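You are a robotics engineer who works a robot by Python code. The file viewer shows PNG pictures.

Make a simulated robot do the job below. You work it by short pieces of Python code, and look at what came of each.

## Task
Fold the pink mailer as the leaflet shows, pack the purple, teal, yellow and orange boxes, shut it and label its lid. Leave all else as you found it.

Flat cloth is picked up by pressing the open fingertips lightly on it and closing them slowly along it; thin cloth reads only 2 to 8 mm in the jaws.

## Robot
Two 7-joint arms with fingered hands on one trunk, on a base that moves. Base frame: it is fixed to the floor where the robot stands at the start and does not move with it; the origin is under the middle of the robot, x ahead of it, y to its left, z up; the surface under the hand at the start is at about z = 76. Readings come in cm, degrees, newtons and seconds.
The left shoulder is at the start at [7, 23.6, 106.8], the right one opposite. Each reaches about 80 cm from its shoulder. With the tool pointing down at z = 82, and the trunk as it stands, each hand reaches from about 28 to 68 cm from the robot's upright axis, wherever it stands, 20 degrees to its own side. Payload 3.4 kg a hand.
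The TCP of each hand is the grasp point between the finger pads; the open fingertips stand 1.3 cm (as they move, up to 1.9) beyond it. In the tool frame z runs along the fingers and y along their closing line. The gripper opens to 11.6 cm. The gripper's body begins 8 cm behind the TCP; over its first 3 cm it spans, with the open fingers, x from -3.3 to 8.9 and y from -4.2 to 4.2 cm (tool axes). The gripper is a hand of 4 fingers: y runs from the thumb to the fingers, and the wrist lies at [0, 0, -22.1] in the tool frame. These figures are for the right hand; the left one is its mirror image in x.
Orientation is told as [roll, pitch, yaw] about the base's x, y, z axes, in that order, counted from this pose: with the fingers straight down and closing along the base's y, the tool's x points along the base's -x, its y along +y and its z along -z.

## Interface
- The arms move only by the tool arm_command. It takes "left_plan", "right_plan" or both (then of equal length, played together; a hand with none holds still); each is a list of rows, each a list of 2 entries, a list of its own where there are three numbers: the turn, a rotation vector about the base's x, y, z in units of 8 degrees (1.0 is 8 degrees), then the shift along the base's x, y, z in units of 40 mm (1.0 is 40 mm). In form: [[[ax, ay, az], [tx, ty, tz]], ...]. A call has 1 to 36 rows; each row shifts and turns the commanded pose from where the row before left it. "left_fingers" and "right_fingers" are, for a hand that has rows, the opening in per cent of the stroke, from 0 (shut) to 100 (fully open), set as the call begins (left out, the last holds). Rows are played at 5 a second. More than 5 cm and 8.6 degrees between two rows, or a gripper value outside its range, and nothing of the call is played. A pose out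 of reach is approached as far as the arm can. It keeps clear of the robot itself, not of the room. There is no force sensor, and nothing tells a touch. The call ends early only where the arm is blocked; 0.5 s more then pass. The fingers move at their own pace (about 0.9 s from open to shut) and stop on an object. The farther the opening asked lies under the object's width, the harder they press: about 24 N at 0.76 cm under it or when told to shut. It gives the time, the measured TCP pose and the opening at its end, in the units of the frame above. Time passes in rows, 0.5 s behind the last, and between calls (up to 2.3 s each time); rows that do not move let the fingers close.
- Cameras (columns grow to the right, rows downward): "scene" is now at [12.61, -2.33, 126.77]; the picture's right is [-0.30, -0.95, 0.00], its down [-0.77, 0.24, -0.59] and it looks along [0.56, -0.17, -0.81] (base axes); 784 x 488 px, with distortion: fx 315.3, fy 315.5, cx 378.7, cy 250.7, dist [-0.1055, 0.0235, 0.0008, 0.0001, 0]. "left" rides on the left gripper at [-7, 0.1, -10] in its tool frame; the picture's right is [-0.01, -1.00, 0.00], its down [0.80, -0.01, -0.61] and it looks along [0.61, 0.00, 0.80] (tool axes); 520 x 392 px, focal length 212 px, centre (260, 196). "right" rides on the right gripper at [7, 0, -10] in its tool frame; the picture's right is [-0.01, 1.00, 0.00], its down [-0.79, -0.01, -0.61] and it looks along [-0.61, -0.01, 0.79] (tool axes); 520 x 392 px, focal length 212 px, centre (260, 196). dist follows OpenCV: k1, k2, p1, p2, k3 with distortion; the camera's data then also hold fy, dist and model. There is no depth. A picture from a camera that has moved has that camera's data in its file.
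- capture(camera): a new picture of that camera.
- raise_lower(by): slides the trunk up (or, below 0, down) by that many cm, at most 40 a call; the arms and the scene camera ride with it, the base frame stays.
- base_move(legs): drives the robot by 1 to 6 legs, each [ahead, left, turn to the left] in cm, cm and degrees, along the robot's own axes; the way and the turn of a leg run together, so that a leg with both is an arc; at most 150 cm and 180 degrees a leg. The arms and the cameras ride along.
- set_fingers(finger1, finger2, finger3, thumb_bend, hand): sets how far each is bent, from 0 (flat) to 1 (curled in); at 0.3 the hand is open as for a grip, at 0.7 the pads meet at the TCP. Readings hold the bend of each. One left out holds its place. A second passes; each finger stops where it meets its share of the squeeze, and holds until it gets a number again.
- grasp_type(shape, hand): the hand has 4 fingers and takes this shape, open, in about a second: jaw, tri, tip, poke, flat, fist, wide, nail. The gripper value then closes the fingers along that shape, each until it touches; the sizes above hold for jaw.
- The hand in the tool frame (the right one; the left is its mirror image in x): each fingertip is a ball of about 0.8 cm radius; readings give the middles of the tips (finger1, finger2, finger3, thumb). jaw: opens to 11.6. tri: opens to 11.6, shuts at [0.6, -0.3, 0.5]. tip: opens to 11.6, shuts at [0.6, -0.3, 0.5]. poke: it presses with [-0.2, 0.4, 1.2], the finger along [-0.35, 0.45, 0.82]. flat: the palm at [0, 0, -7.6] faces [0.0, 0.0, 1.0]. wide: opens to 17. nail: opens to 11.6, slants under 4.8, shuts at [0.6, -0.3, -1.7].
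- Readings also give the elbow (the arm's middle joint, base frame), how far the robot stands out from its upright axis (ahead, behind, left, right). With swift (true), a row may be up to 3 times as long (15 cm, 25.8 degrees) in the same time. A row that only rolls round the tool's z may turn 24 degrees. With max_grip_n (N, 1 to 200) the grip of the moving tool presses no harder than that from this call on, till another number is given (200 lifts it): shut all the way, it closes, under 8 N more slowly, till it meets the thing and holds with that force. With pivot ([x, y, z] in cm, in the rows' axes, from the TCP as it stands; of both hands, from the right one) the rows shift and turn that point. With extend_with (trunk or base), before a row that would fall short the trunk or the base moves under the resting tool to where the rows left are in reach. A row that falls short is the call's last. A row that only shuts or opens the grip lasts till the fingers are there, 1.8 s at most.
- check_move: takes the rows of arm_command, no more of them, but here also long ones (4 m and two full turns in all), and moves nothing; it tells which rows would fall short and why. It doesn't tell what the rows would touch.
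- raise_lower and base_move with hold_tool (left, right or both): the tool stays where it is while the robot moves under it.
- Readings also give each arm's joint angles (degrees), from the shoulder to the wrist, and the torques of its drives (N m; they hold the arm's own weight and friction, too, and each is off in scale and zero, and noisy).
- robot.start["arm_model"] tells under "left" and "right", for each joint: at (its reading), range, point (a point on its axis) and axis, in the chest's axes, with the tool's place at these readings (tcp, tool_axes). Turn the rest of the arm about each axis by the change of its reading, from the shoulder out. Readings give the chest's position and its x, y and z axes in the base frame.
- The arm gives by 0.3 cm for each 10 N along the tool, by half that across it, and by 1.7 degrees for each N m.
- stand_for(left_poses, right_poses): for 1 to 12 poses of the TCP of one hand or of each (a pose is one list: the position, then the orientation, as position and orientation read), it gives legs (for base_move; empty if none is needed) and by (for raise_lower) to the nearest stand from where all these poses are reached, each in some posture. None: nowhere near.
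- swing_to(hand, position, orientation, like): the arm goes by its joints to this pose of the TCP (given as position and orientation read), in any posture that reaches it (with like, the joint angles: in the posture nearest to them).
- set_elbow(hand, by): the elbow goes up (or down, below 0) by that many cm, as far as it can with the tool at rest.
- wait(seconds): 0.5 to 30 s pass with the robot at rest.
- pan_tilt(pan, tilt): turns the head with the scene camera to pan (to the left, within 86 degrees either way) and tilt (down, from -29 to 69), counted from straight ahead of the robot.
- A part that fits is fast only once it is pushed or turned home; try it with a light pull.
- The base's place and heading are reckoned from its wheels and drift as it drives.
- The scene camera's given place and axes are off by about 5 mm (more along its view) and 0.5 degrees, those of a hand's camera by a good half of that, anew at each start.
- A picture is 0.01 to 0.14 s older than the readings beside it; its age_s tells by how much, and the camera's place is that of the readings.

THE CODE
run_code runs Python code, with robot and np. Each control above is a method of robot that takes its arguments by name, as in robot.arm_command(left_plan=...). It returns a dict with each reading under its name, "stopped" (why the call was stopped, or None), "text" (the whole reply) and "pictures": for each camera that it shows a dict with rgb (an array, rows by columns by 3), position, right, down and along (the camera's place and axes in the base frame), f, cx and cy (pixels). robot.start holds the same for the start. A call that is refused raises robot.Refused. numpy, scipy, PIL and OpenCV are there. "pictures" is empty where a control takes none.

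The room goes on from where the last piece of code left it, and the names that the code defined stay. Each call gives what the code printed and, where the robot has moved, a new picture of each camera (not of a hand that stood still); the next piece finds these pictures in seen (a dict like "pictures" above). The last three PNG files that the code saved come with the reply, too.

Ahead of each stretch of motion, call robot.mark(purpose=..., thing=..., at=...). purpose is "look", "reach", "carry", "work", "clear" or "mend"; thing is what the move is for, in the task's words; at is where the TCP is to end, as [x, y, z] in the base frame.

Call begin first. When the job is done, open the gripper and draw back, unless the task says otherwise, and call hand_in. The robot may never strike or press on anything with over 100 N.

Request:
begin()

```text
The code runs in /workdir/runs/start0.
clock: 0.0
left_position: [55.43, 12.85, 98.7]
left_orientation: [0.1, 0.1, 0.0]
left_opening: 11.57
left_shape: jaw
left_bend: [0.3, 0.3, 0.3, 0.3]
left_fingertips: [[-1.82, 6.54, 0.48], [1.92, 6.58, 0.48], [1.92, -6.57, 0.51], [-1.82, -6.6, 0.55]]
left_joint angles: [91.4, 20.2, -64.0, 67.3, -99.7, 114.7, -44.8]
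left_joint torques: [12.63, 0.04, 4.78, 0.71, 0.01, -0.05, 0.07]
left_elbow: [33.44, 30.71, 108.6]
right_position: [49.27, -28.42, 97.57]
right_orientation: [0.0, 0.1, 0.0]
right_opening: 11.58
right_shape: jaw
right_bend: [0.3, 0.3, 0.3, 0.3]
right_fingertips: [[1.87, 6.71, 0.48], [-1.86, 6.63, 0.47], [-1.87, -6.66, 0.49], [1.91, -6.57, 0.55]]
right_joint angles: [86.6, 51.9, -62.0, 92.1, -91.4, 115.2, 129.3]
right_joint torques: [9.71, 0.42, 5.94, 1.95, 0.0, 0.15, -0.04]
right_elbow: [25.85, -43.7, 107.17]
trunk travel left (down, up): [-57.5, 36.5]
robot x, y, heading: [0.17, -0.16, 0.2]
stands out: [65.0, 26.3, 38.3, 51.0]
chest position: [0.4, -0.01, 106.87]
chest axes: [[1.0, 0.0, -0.0033], [0.0, 1.0, 0.0007], [0.0033, -0.0007, 1.0]]
head pan, tilt: [-17.3, 53.8]
at 0 s; pictures: scene, right, left
```

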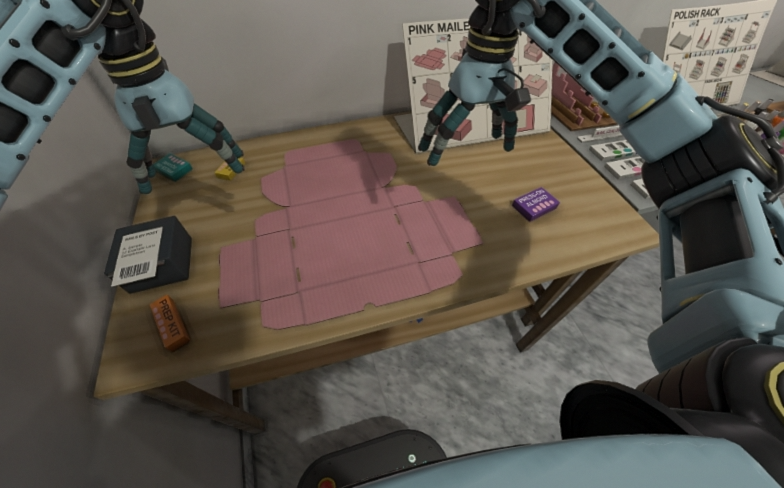

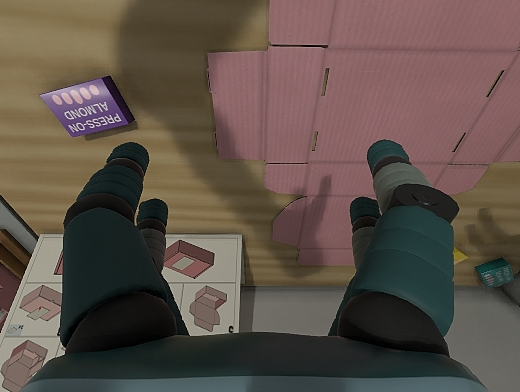

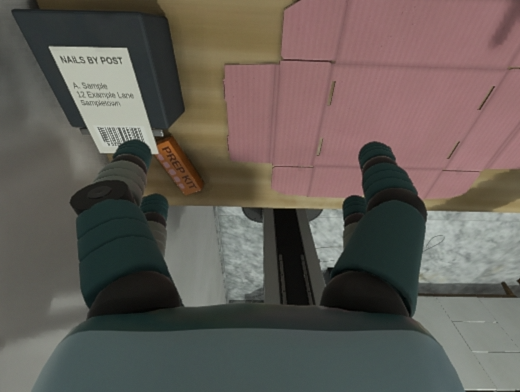

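```python
import numpy as np, cv2, json
from PIL import Image
print(robot.start.keys())
for k,v in robot.start['pictures'].items():
    print(k, {a:(b if a!='rgb' else b.shape) for a,b in v.items()})
print(robot.start['arm_model'])
def save(name,img,box=None,s=3):
    if box: 
        x0,y0,x1,y1=box; img=img[y0:y1,x0:x1]
    im=cv2.resize(img,None,fx=s,fy=s,interpolation=cv2.INTER_CUBIC)
    Image.fromarray(im).save(name)
P=robot.start['pictures']
save('a.png',P['scene']['rgb'],(390,0,590,170),6)
save('b.png',P['right']['rgb'][::-1,::-1].copy(),(250,0,520,180),5)
save('c.png',P['scene']['rgb'],(90,110,510,370),3)
print([m for m in dir(robot) if not m.startswith('_')])
```

```text
dict_keys(['stopped', 'text', 'clock', 'left_position', 'left_orientation', 'left_opening', 'left_shape', 'left_bend', 'left_fingertips', 'left_joint angles', 'left_joint torques', 'left_elbow', 'right_position', 'right_orientation', 'right_opening', 'right_shape', 'right_bend', 'right_fingertips', 'right_joint angles', 'right_joint torques', 'right_elbow', 'trunk travel left (down, up)', 'robot x, y, heading', 'stands out', 'chest position', 'chest axes', 'head pan, tilt', 'pictures', 'arm_model'])
scene {'position': array([ 12.61,  -2.33, 126.77]), 'right': array([-2.973e-01, -9.548e-01,  3.000e-04]), 'down': array([-0.7729,  0.2405, -0.5872]), 'along': array([ 0.5606, -0.1749, -0.8094]), 'f': 315.3, 'cx': 378.7, 'cy': 250.7, 'fy': 315.5, 'dist': array([-1.055e-01,  2.350e-02,  8.000e-04,  1.000e-04,  0.000e+00]), 'model': 'radial', 'age_s': 0.021, 'rgb': (488, 784, 3)}
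right {'position': array([ 42.31, -28.37, 107.77]), 'right': array([0.0084, 1.    , 0.0019]), 'down': array([ 0.7961, -0.0078,  0.6051]), 'along': array([ 0.6051, -0.0035, -0.7962]), 'f': 212.3, 'cx': 260.0, 'cy': 196.0, 'age_s': 0.042, 'rgb': (392, 520, 3)}
left {'position': array([ 62.33,  12.92, 108.77]), 'right': array([ 0.0117, -1.    , -0.002 ]), 'down': array([-0.794 , -0.0105,  0.6078]), 'along': array([-0.6078, -0.0055, -0.7941]), 'f': 212.3, 'cx': 260.0, 'cy': 196.0, 'age_s': 0.037, 'rgb': (392, 520, 3)}
{'left': {'at': [91.38, 20.23, -64.05, 67.27, -99.68, 114.69, -44.8], 'range': [[-66.0, 170.0], [-23.0, 147.0], [-147.0, 147.0], [2.0, 144.0], [-164.0, 164.0], [-115.0, 115.0], [-172.0, 172.0]], 'point': [[6.65, 16.99, 0.02], [6.65, 23.68, 0.02], [14.34, 26.52, 0.22], [33.16, 30.72, 1.99], [41.5, 26.31, 5.66], [54.67, 13.01, 14.36], [54.7, 13.01, 8.86]], 'axis': [[0.0, -1.0, 0.0007], [-0.0274, 0.0007, 0.9996], [-0.938, -0.3457, -0.0255], [0.1759, -0.4112, -0.8944], [-0.6379, 0.6444, -0.4217], [0.7095, 0.7047, 0.0035], [-0.0055, 0.0006, 1.0]], 'slides': [False, False, False, False, False, False, False], 'tcp': [54.79, 13.0, -7.78], 'tool_axes': [[-1.0, -0.0001, -0.0055], [-0.0001, 1.0, -0.0006], [0.0055, -0.0006, -1.0]]}, 'right': {'at': [86.61, 51.91, -62.04, 92.09, -91.42, 115.24, 129.32], 'range': [[-66.0, 170.0], [-23.0, 147.0], [-147.0, 147.0], [2.0, 144.0], [-164.0, 164.0], [-115.0, 115.0], [-172.0, 172.0]], 'point': [[6.65, -16.85, 0.04], [6.65, -23.54, 0.05], [11.7, -29.99, -0.23], [25.56, -43.5, 0.35], [34.17, -40.13, 4.47], [48.56, -28.29, 13.35], [48.59, -28.3, 7.85]], 'axis': [[0.0, -1.0, 0.0007], [-0.0558, -0.0007, -0.9984], [0.6159, -0.7871, -0.0339], [-0.3192, -0.2886, 0.9027], [0.6973, 0.5735, 0.4299], [-0.6337, 0.7736, -0.0042], [0.0056, -0.0008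, -1.0]], 'slides': [False, False, False, False, False, False, False], 'tcp': [48.69, -28.31, -8.79], 'tool_axes': [[-1.0, 0.0, -0.0056], [0.0, 1.0, -0.0008], [0.0056, -0.0008, -1.0]]}}
['Refused', 'start']
at 0 s; pictures: a.png, b.png, c.png
```

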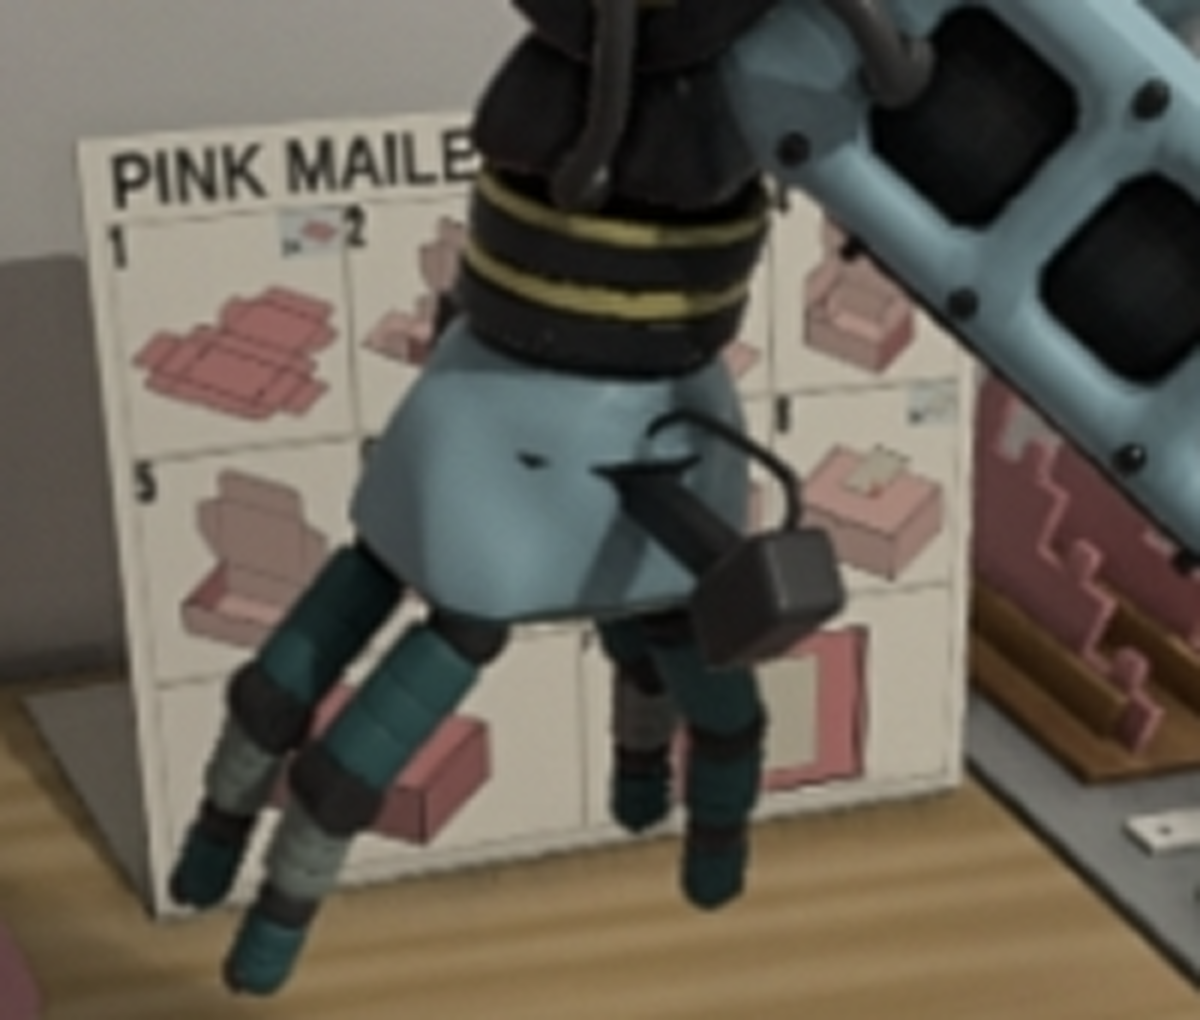

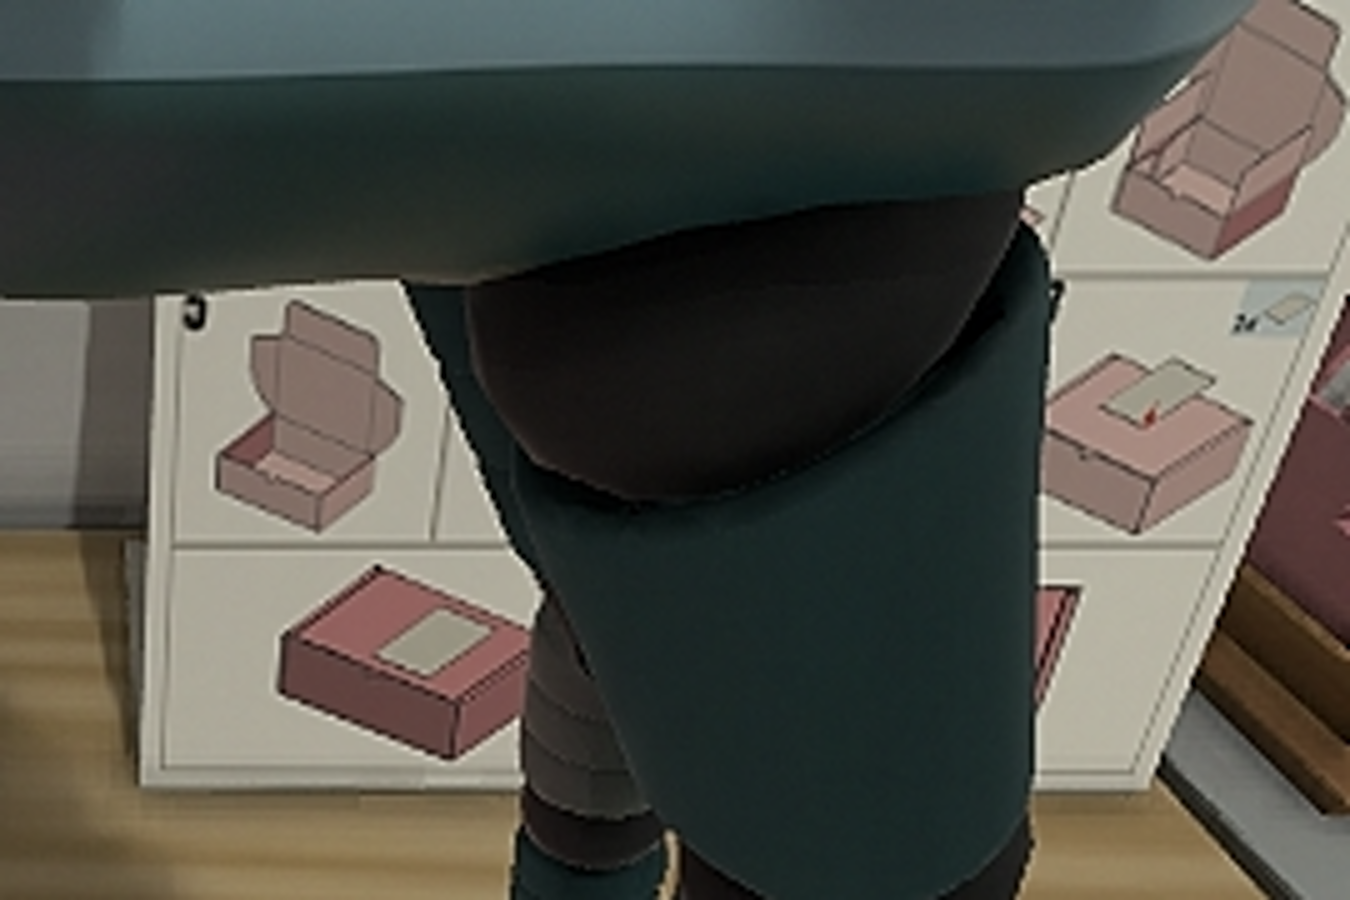

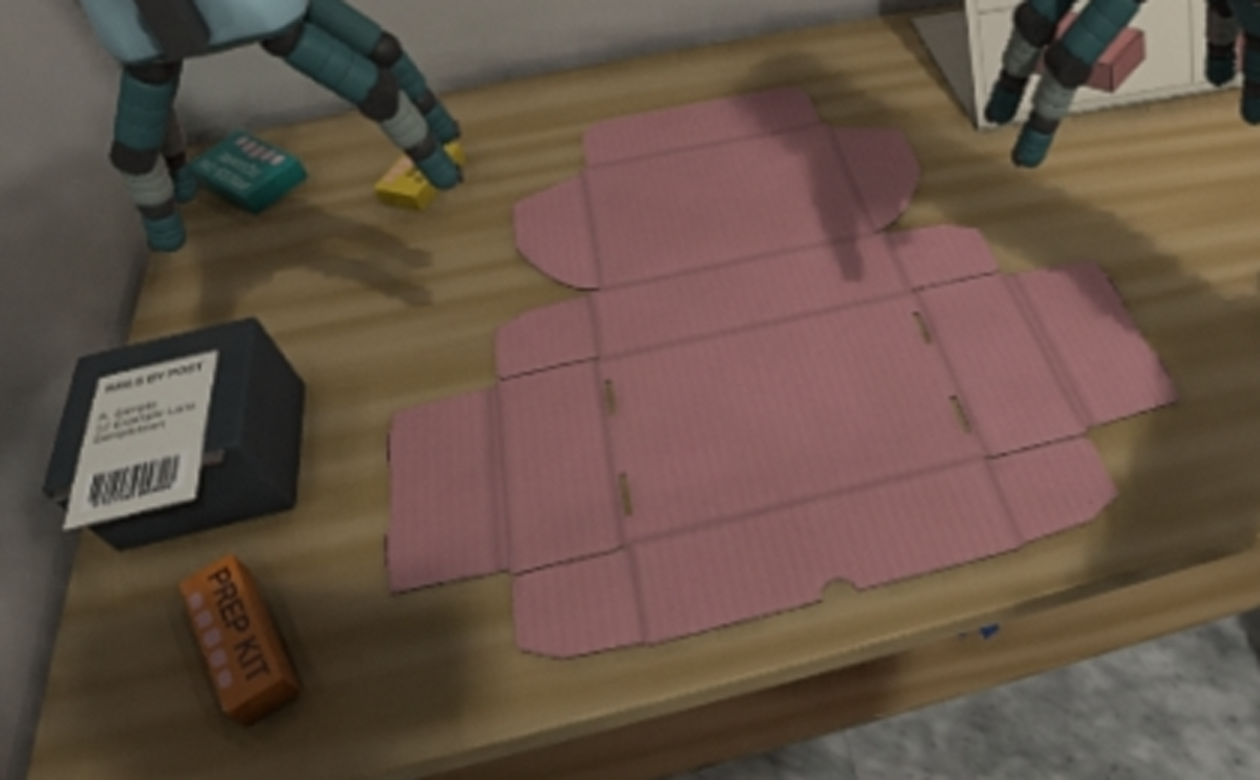

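```python
from scipy.spatial.transform import Rotation as Rot
def camR(c): return np.array([c['right'],c['down'],c['along']],float)
def proj(c,pts):
    pts=np.atleast_2d(np.array(pts,float))
    q=(pts-np.array(c['position']))@camR(c).T
    x=q[:,0]/q[:,2]; y=q[:,1]/q[:,2]
    if 'dist' in c:
        k1,k2,p1,p2,k3=c['dist']; r2=x*x+y*y
        d=1+k1*r2+k2*r2**2+k3*r2**3
        x,y=x*d+2*p1*x*y+p2*(r2+2*x*x), y*d+p1*(r2+2*y*y)+2*p2*x*y
    uv=np.stack([c['f']*x+c['cx'],c.get('fy',c['f'])*y+c['cy']],1)
    uv[q[:,2]<=0.1]=-1e4
    return uv
def ray(c,uv):
    uv=np.atleast_2d(np.array(uv,float))
    K=np.array([[c['f'],0,c['cx']],[0,c.get('fy',c['f']),c['cy']],[0,0,1]])
    n=cv2.undistortPointsIter(uv.reshape(-1,1,2),K,np.array(c.get('dist',np.zeros(5)),float),None,None,(3,50,1e-9)).reshape(-1,2)
    d=np.c_[n,np.ones(len(n))]@camR(c)
    return d/np.linalg.norm(d,axis=1,keepdims=True)
def hit(c,uv,z=76.,axis=2):
    d=ray(c,uv); p=np.array(c['position'])
    return p+d*((z-p[axis])/d[:,axis])[:,None]
def tri(obs):
    A=np.zeros((3,3));b=np.zeros(3)
    for c,uv in obs:
        d=ray(c,uv)[0];M=np.eye(3)-np.outer(d,d);A+=M;b+=M@np.array(c['position'])
    p=np.linalg.solve(A,b)
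    return p,[float(np.linalg.norm(proj(c,p)[0]-uv)) for c,uv in obs]
def top(c,name,z=76.,xr=(25,90),yr=(-45,45),s=14,grid=5,ret=False):
    xs=xr[1]-np.arange(int((xr[1]-xr[0])*s))/s; ys=yr[1]-np.arange(int((yr[1]-yr[0])*s))/s
    X,Y=np.meshgrid(xs,ys,indexing='ij')
    uv=proj(c,np.c_[X.ravel(),Y.ravel(),np.full(X.size,z)]).astype(np.float32)
    im=cv2.remap(c['rgb'],uv[:,0].reshape(X.shape),uv[:,1].reshape(X.shape),cv2.INTER_CUBIC)
    raw=im.copy()
    if grid:
        for x in np.arange(np.ceil(xr[0]/grid)*grid,xr[1],grid):
            r=int(round((xr[1]-x)*s)); 
            cv2.putText(im,'%g'%x,(2,r-2),0,0.45,(255,255,0),1)
            for y in np.arange(np.ceil(yr[0]/grid)*grid,yr[1],grid):
                cc=int(round((yr[1]-y)*s)); cv2.drawMarker(im,(cc,r),(0,255,255),cv2.MARKER_CROSS,7,1)
        for y in np.arange(np.ceil(yr[0]/grid)*grid,yr[1],grid):
            cc=int(round((yr[1]-y)*s)); cv2.putText(im,'%g'%y,(cc+2,12),0,0.45,(255,255,0),1)
    if name: Image.fromarray(im).save(name)
    if ret: return raw
for k,n in zip(['scene','left','right'],'abc'): top(P[k],n+'.png')
```

```text
at 0 s; pictures: a.png, b.png, c.png
```

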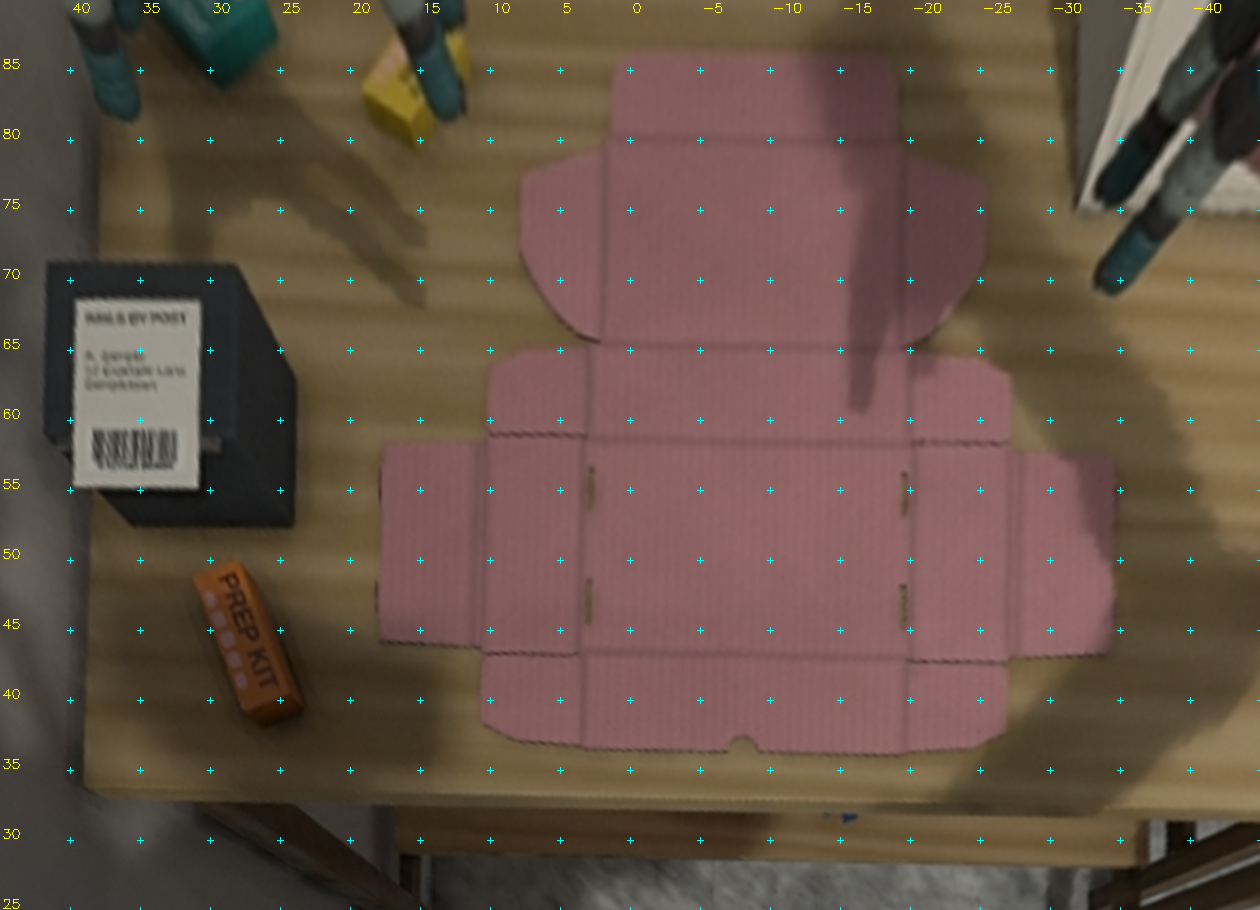

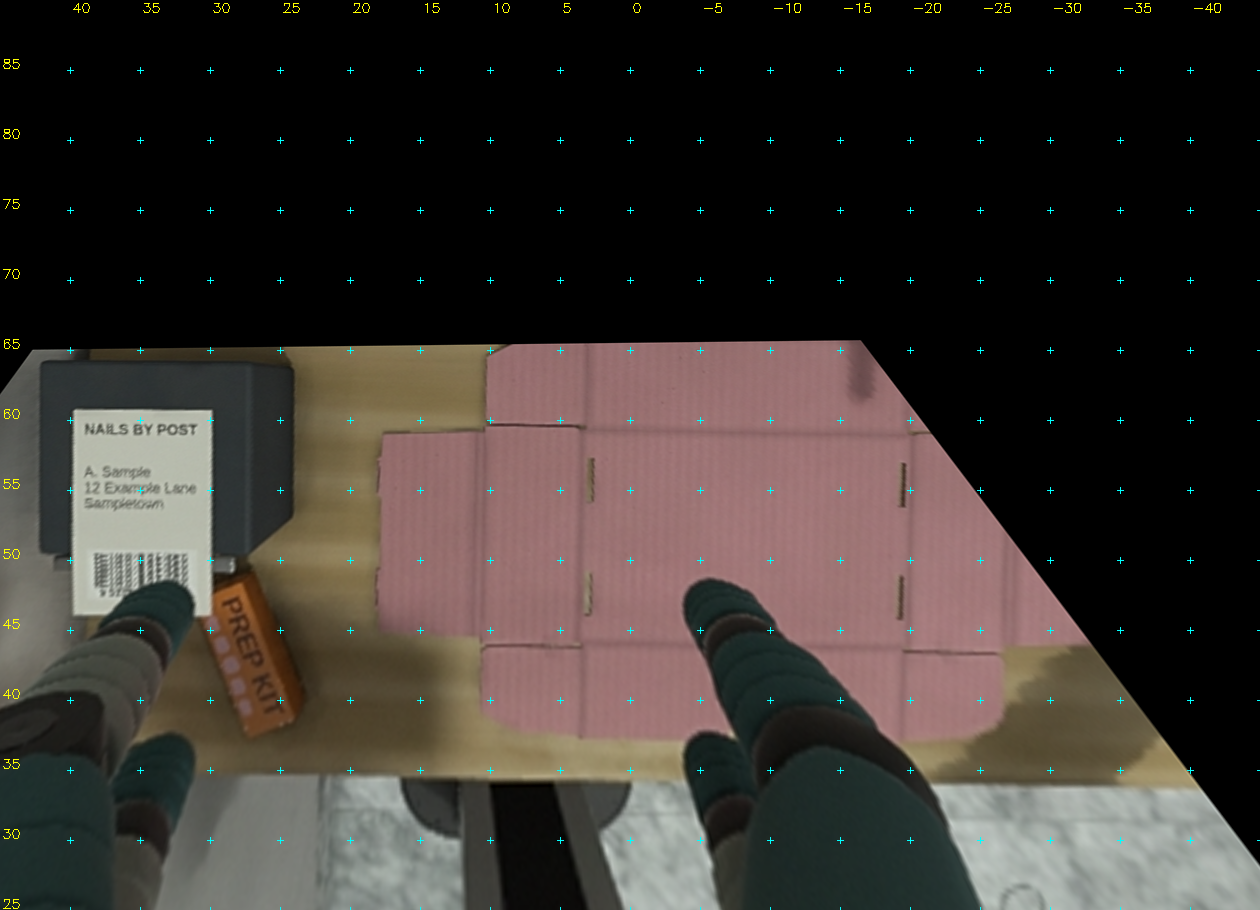

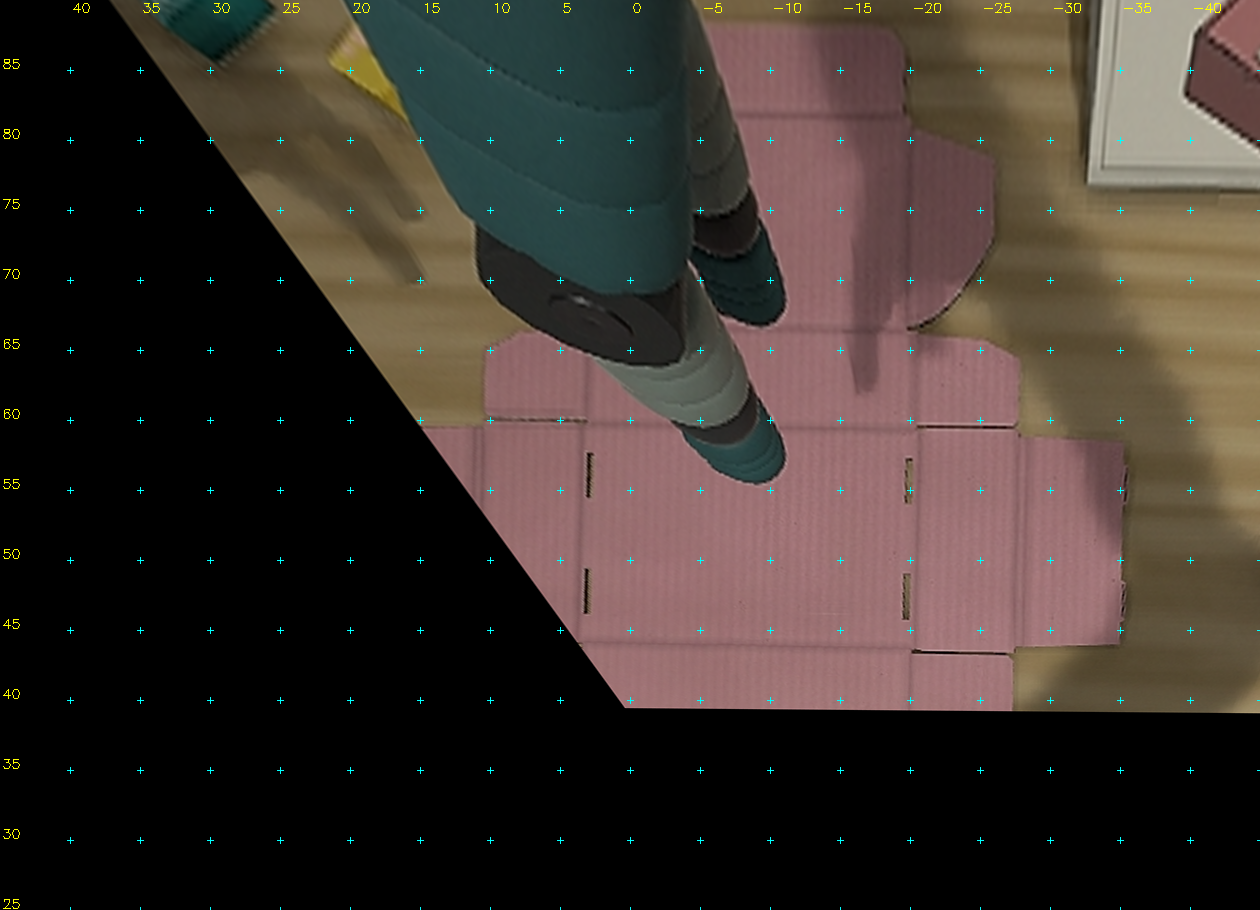

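```python
def crop(name,c,box,s=6,pts=None,step=10):
    img=c['rgb'] if isinstance(c,dict) else c
    x0,y0,x1,y1=box
    im=cv2.resize(img[y0:y1,x0:x1],None,fx=s,fy=s,interpolation=cv2.INTER_CUBIC)
    f=lambda u,v:(int(round((u-x0+0.5)*s-0.5)),int(round((v-y0+0.5)*s-0.5)))
    if step:
        for u in range((x0//step+1)*step,x1,step):
            cv2.line(im,(f(u,0)[0],0),(f(u,0)[0],6),(255,255,0),1)
            if u%(2*step)==0: cv2.putText(im,str(u),(f(u,0)[0]-12,18),0,0.4,(255,255,0),1)
        for v in range((y0//step+1)*step,y1,step):
            cv2.line(im,(0,f(0,v)[1]),(6,f(0,v)[1]),(255,255,0),1)
            if v%(2*step)==0: cv2.putText(im,str(v),(8,f(0,v)[1]+4),0,0.4,(255,255,0),1)
    if pts is not None:
        for u,v in proj(c,pts): cv2.drawMarker(im,f(u,v),(0,255,0),cv2.MARKER_CROSS,9,1)
    if name: Image.fromarray(im).save(name)
    return im
crop('a.png',P['right'],(190,0,520,280),4)
crop('b.png',P['left'],(200,0,520,220),4)
crop('c.png',P['scene'],(210,130,490,340),5)
r=robot.check_move(right_plan=[[[0,0,0],[0,2,-1]]]); print(r['text'])
```

```text
every row is in reach
right fingertips at the last pose, as now bent (base frame): [[47.3, -13.8, 93.2], [51.1, -13.8, 93.2], [51.1, -27.0, 93.2], [47.3, -27.0, 93.2]]
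at 0 s; pictures: scene, a.png, b.png, c.png
```

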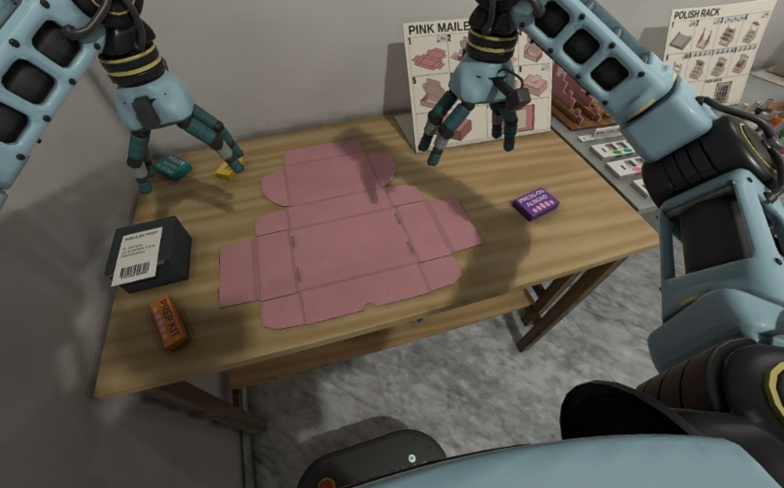

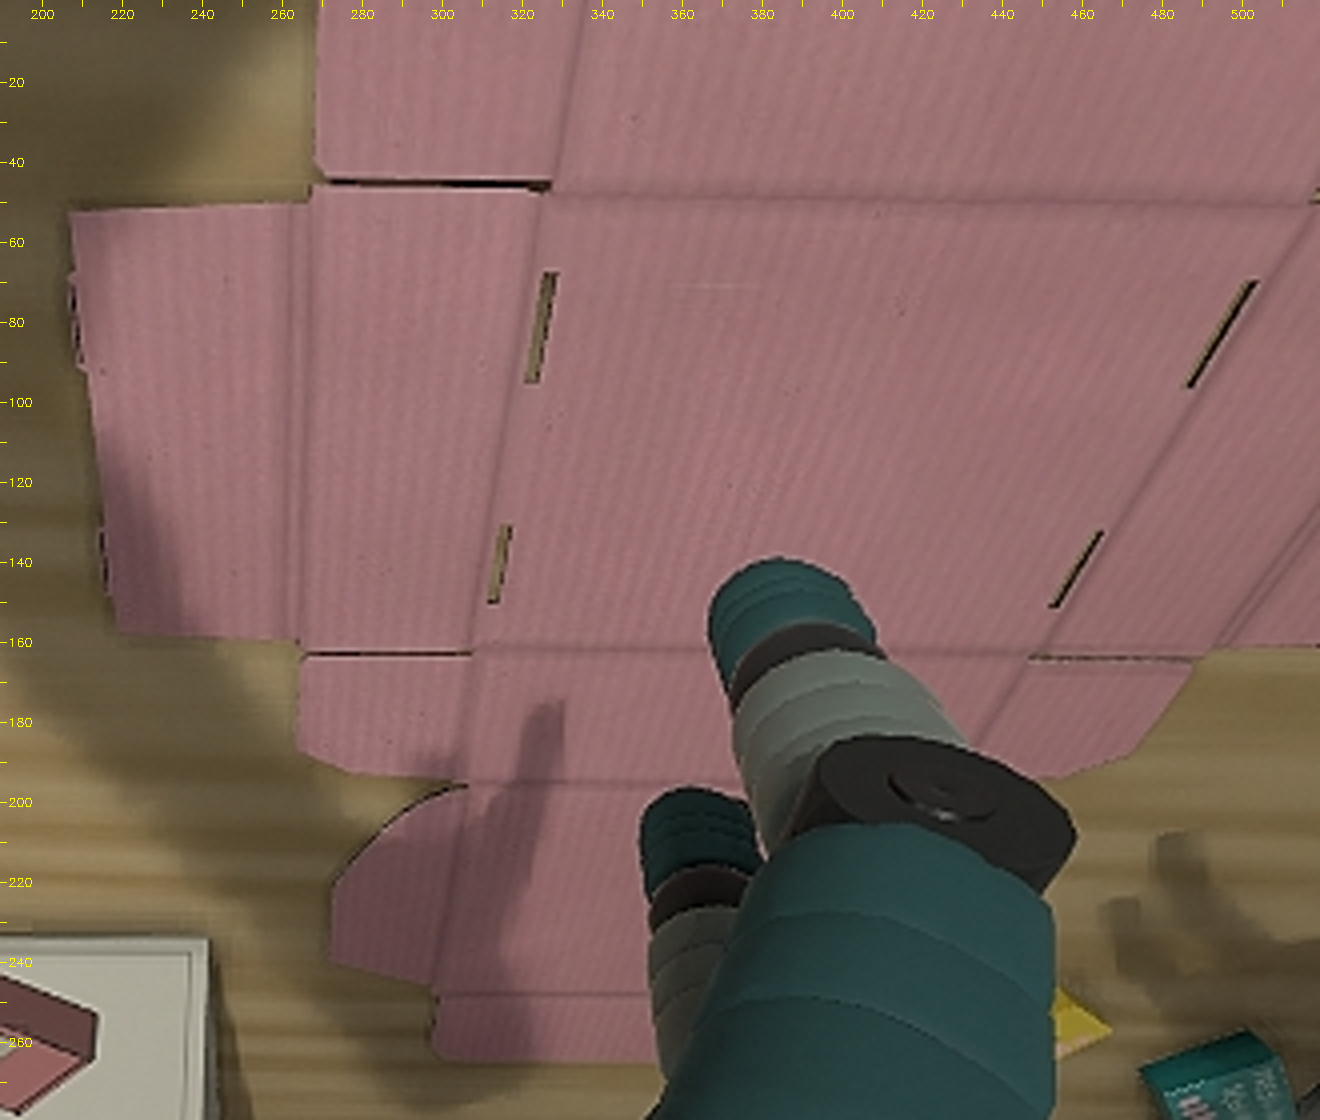

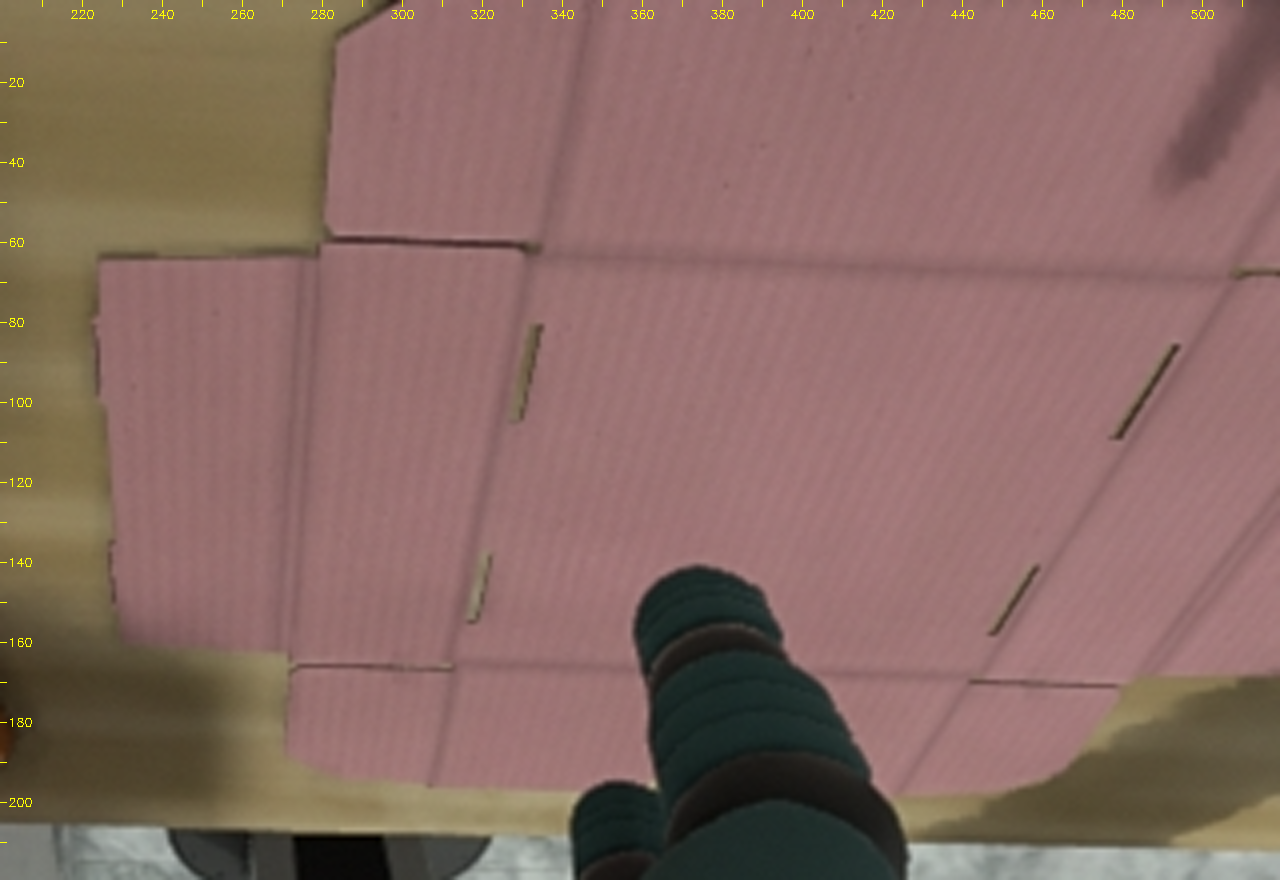

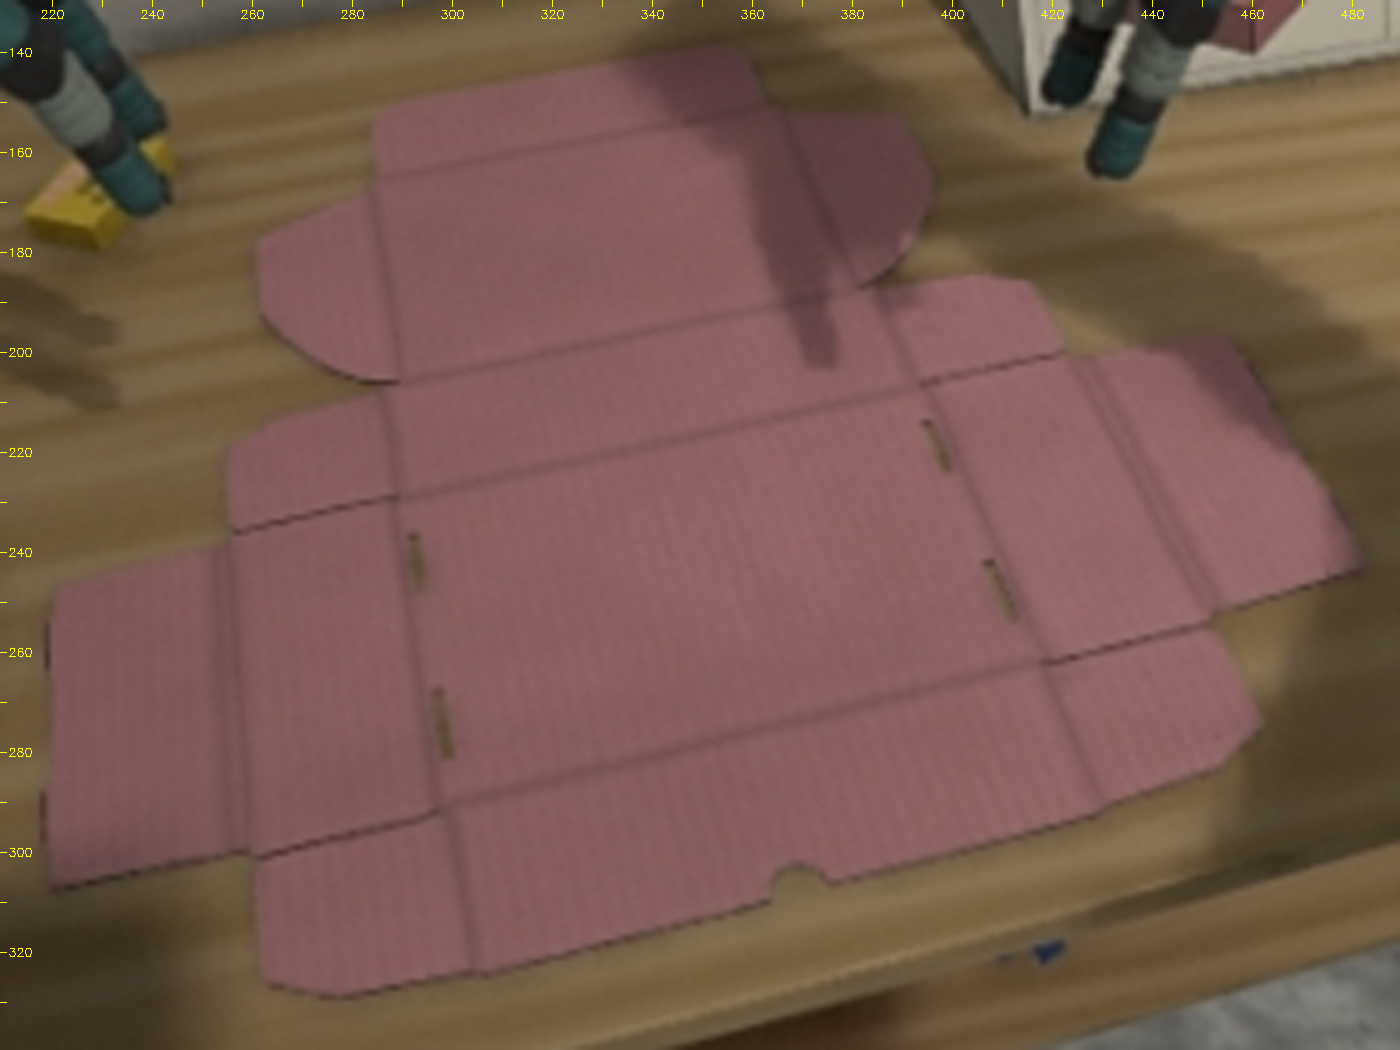

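```python
def cp(box,s,u,v): return (box[0]+(u+0.5)/s-0.5, box[1]+(v+0.5)/s-0.5)
bR,bL,bS=(190,0),(200,0),(210,130)
feat={ # slot ends: right cam, left cam, scene
'RN1':((551,272),(993,635),(1013,621)),'RN2':((531,383),(1036,566),(989,560)),
'RF1':((506,526),(1116,439),(946,472)),'RF2':((493,603),(1176,345),(927,420)),
'LN1':((1253,282),(472,623),(447,759)),'LN2':((1189,387),(487,553),(439,688)),
'LF1':((1101,531),(517,421),(420,590)),'LF2':((1053,607),(537,325),(413,533)),
'innerL_near':(None,(120,647),(51,891)),'innerR_near':((70,212),None,(1362,571)),
'innerR_far':((118,633),None,(1229,336)),'innerL_far':(None,(99,259),(56,587))}
for k,(r_,l_,s_) in feat.items():
    o=[]
    if r_: o.append((P['right'],cp(bR,4,*r_)))
    if l_: o.append((P['left'],cp(bL,4,*l_)))
    p2=tri(o) if len(o)==2 else None
    p3=tri(o+[(P['scene'],cp(bS,5,*s_))])
    print(k, p2 and (p2[0].round(2),np.round(p2[1],1)), p3[0].round(2), np.round(p3[1],1), hit(P['scene'],cp(bS,5,*s_),76.2)[0].round(2))
```

```text
RN1 (array([ 45.72, -19.56,  75.77]), array([0.7, 0.6])) [ 45.61 -19.6   75.56] [1.8 0.7 1.1] [ 44.96 -19.33  76.2 ]
RN2 (array([ 48.94, -19.62,  75.82]), array([1.5, 1.4])) [ 48.82 -19.7   75.58] [2.6 0.8 1.2] [ 48.08 -19.49  76.2 ]
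RF1 (array([ 53.95, -19.72,  75.86]), array([1.6, 2.2])) [ 53.86 -19.73  75.6 ] [2.5 1.1 1.4] [ 53.03 -19.39  76.2 ]
RF2 (array([ 57.1 , -19.78,  75.9 ]), array([1.5, 2.5])) [ 57.   -19.85  75.63] [2.6 1.1 1.5] [ 56.08 -19.59  76.2 ]
LN1 (array([46.18,  3.06, 76.16]), array([0.6, 0.3])) [45.96  3.1  75.82] [2.7 0.7 1.8] [45.31  3.03 76.2 ]
LN2 (array([49.29,  3.  , 76.18]), array([0.9, 0.6])) [49.12  2.96 75.9 ] [2.3 0.2 1.6] [48.54  2.83 76.2 ]
LF1 (array([54.32,  2.84, 76.23]), array([1. , 0.9])) [54.17  2.89 75.88] [2.4 0.7 1.8] [53.46  2.86 76.2 ]
LF2 (array([57.44,  2.77, 76.18]), array([1.1, 1.3])) [57.31  2.79 75.82] [2.5 0.6 1.8] [56.49  2.72 76.2 ]
innerL_near None [44.46 18.09 75.52] [0.1 0.1] [44.04 17.8  76.2 ]
innerR_near None [ 44.18 -35.18  74.23] [0.8 0.5] [ 43.05 -33.87  76.2 ]
innerR_far None [ 59.26 -35.84  73.92] [1.9 1.3] [ 56.96 -34.54  76.2 ]
innerL_far None [58.97 17.75 75.32] [0.1 0.1] [58.18 17.42 76.2 ]
at 0 s; pictures: none, as the robot has not moved
```

```python
LOG=[]; PICS=[]
def keep(r,tag=''):
    global S
    S=r; LOG.append((tag,r)); 
    return r
def brief(r,hands=('left','right')):
    print('t',r.get('clock'),'stopped',r.get('stopped'))
    for h in hands:
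        print(h,r[h+'_position'],r[h+'_orientation'],'open',r[h+'_opening'],r[h+'_shape'],'elbow',r[h+'_elbow'],'q',r[h+'_joint angles'])
S=robot.start
robot.mark(purpose='reach',thing='pink mailer',at=[49.3,-37.4,97.6])
r=keep(robot.base_move(legs=[[0,-9,0]]),'base'); print(r['text'])
```

```text
clock: 1.8
left_position: [55.39, 3.84, 98.73]
left_orientation: [0.2, 0.1, 0.0]
left_opening: 11.57
left_shape: jaw
left_bend: [0.3, 0.3, 0.3, 0.3]
left_fingertips: [[-1.82, 6.54, 0.48], [1.92, 6.58, 0.48], [1.92, -6.57, 0.51], [-1.82, -6.6, 0.55]]
left_joint angles: [91.5, 20.1, -64.1, 67.1, -99.7, 114.7, -44.9]
left_joint torques: [12.57, 0.75, 4.85, 0.74, 0.06, -0.06, 0.13]
left_elbow: [33.5, 21.58, 108.64]
right_position: [49.26, -37.37, 97.7]
right_orientation: [0.0, 0.1, 0.0]
right_opening: 11.58
right_shape: jaw
right_bend: [0.3, 0.3, 0.3, 0.3]
right_fingertips: [[1.87, 6.71, 0.48], [-1.86, 6.63, 0.47], [-1.87, -6.66, 0.49], [1.91, -6.57, 0.55]]
right_joint angles: [86.6, 51.8, -62.0, 92.0, -91.4, 115.3, 129.3]
right_joint torques: [10.07, 0.04, 5.94, 1.79, -0.02, 0.17, 0.01]
right_elbow: [25.89, -52.66, 107.09]
trunk travel left (down, up): [-57.5, 36.5]
robot x, y, heading: [-0.19, -9.18, -0.1]
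stands out: [65.0, 26.3, 38.3, 51.0]
chest position: [0.32, -9.03, 106.8]
chest axes: [[1.0, 0.0003, -0.0033], [-0.0003, 1.0, 0.0002], [0.0033, -0.0002, 1.0]]
head pan, tilt: [-17.3, 53.8]
at 2 s; pictures: scene, right, left
```

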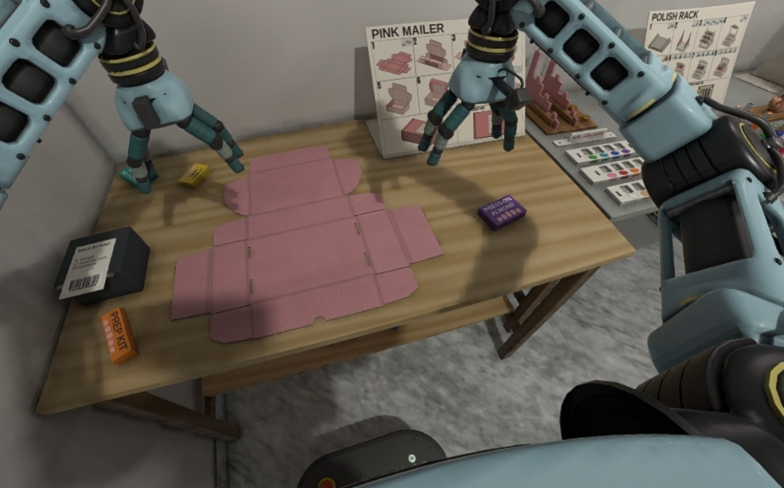

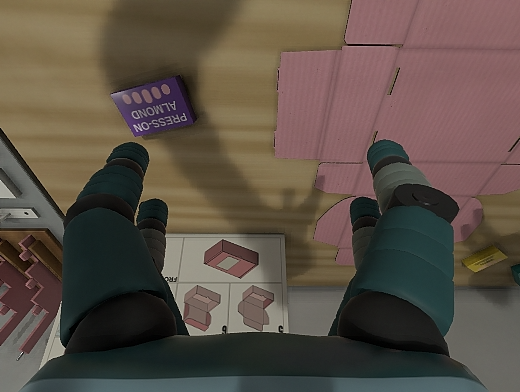

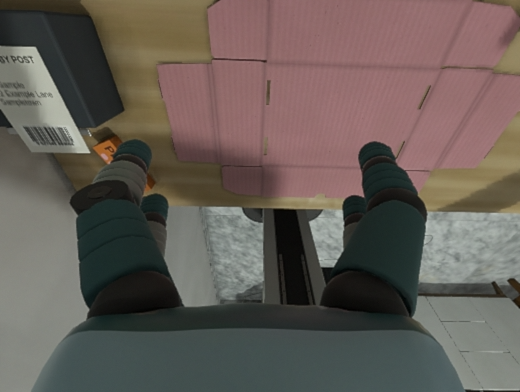

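```python
P1=dict(seen)
def avg(cam,n=6):
    ims=[]
    for i in range(n):
        c=robot.capture(camera=cam)['pictures'][cam]; ims.append(c['rgb'].astype(float))
    c=dict(c); c['rgb']=np.clip(np.mean(ims,0)+.5,0,255).astype(np.uint8); return c
P1={k:avg(k) for k in ['scene','left','right']}
save('a.png',P1['scene']['rgb'],(360,15,530,165),8)
save('b.png',P1['right']['rgb'][::-1,::-1].copy(),(225,50,365,165),9)
```

```text
at 2 s; pictures: a.png, b.png
```

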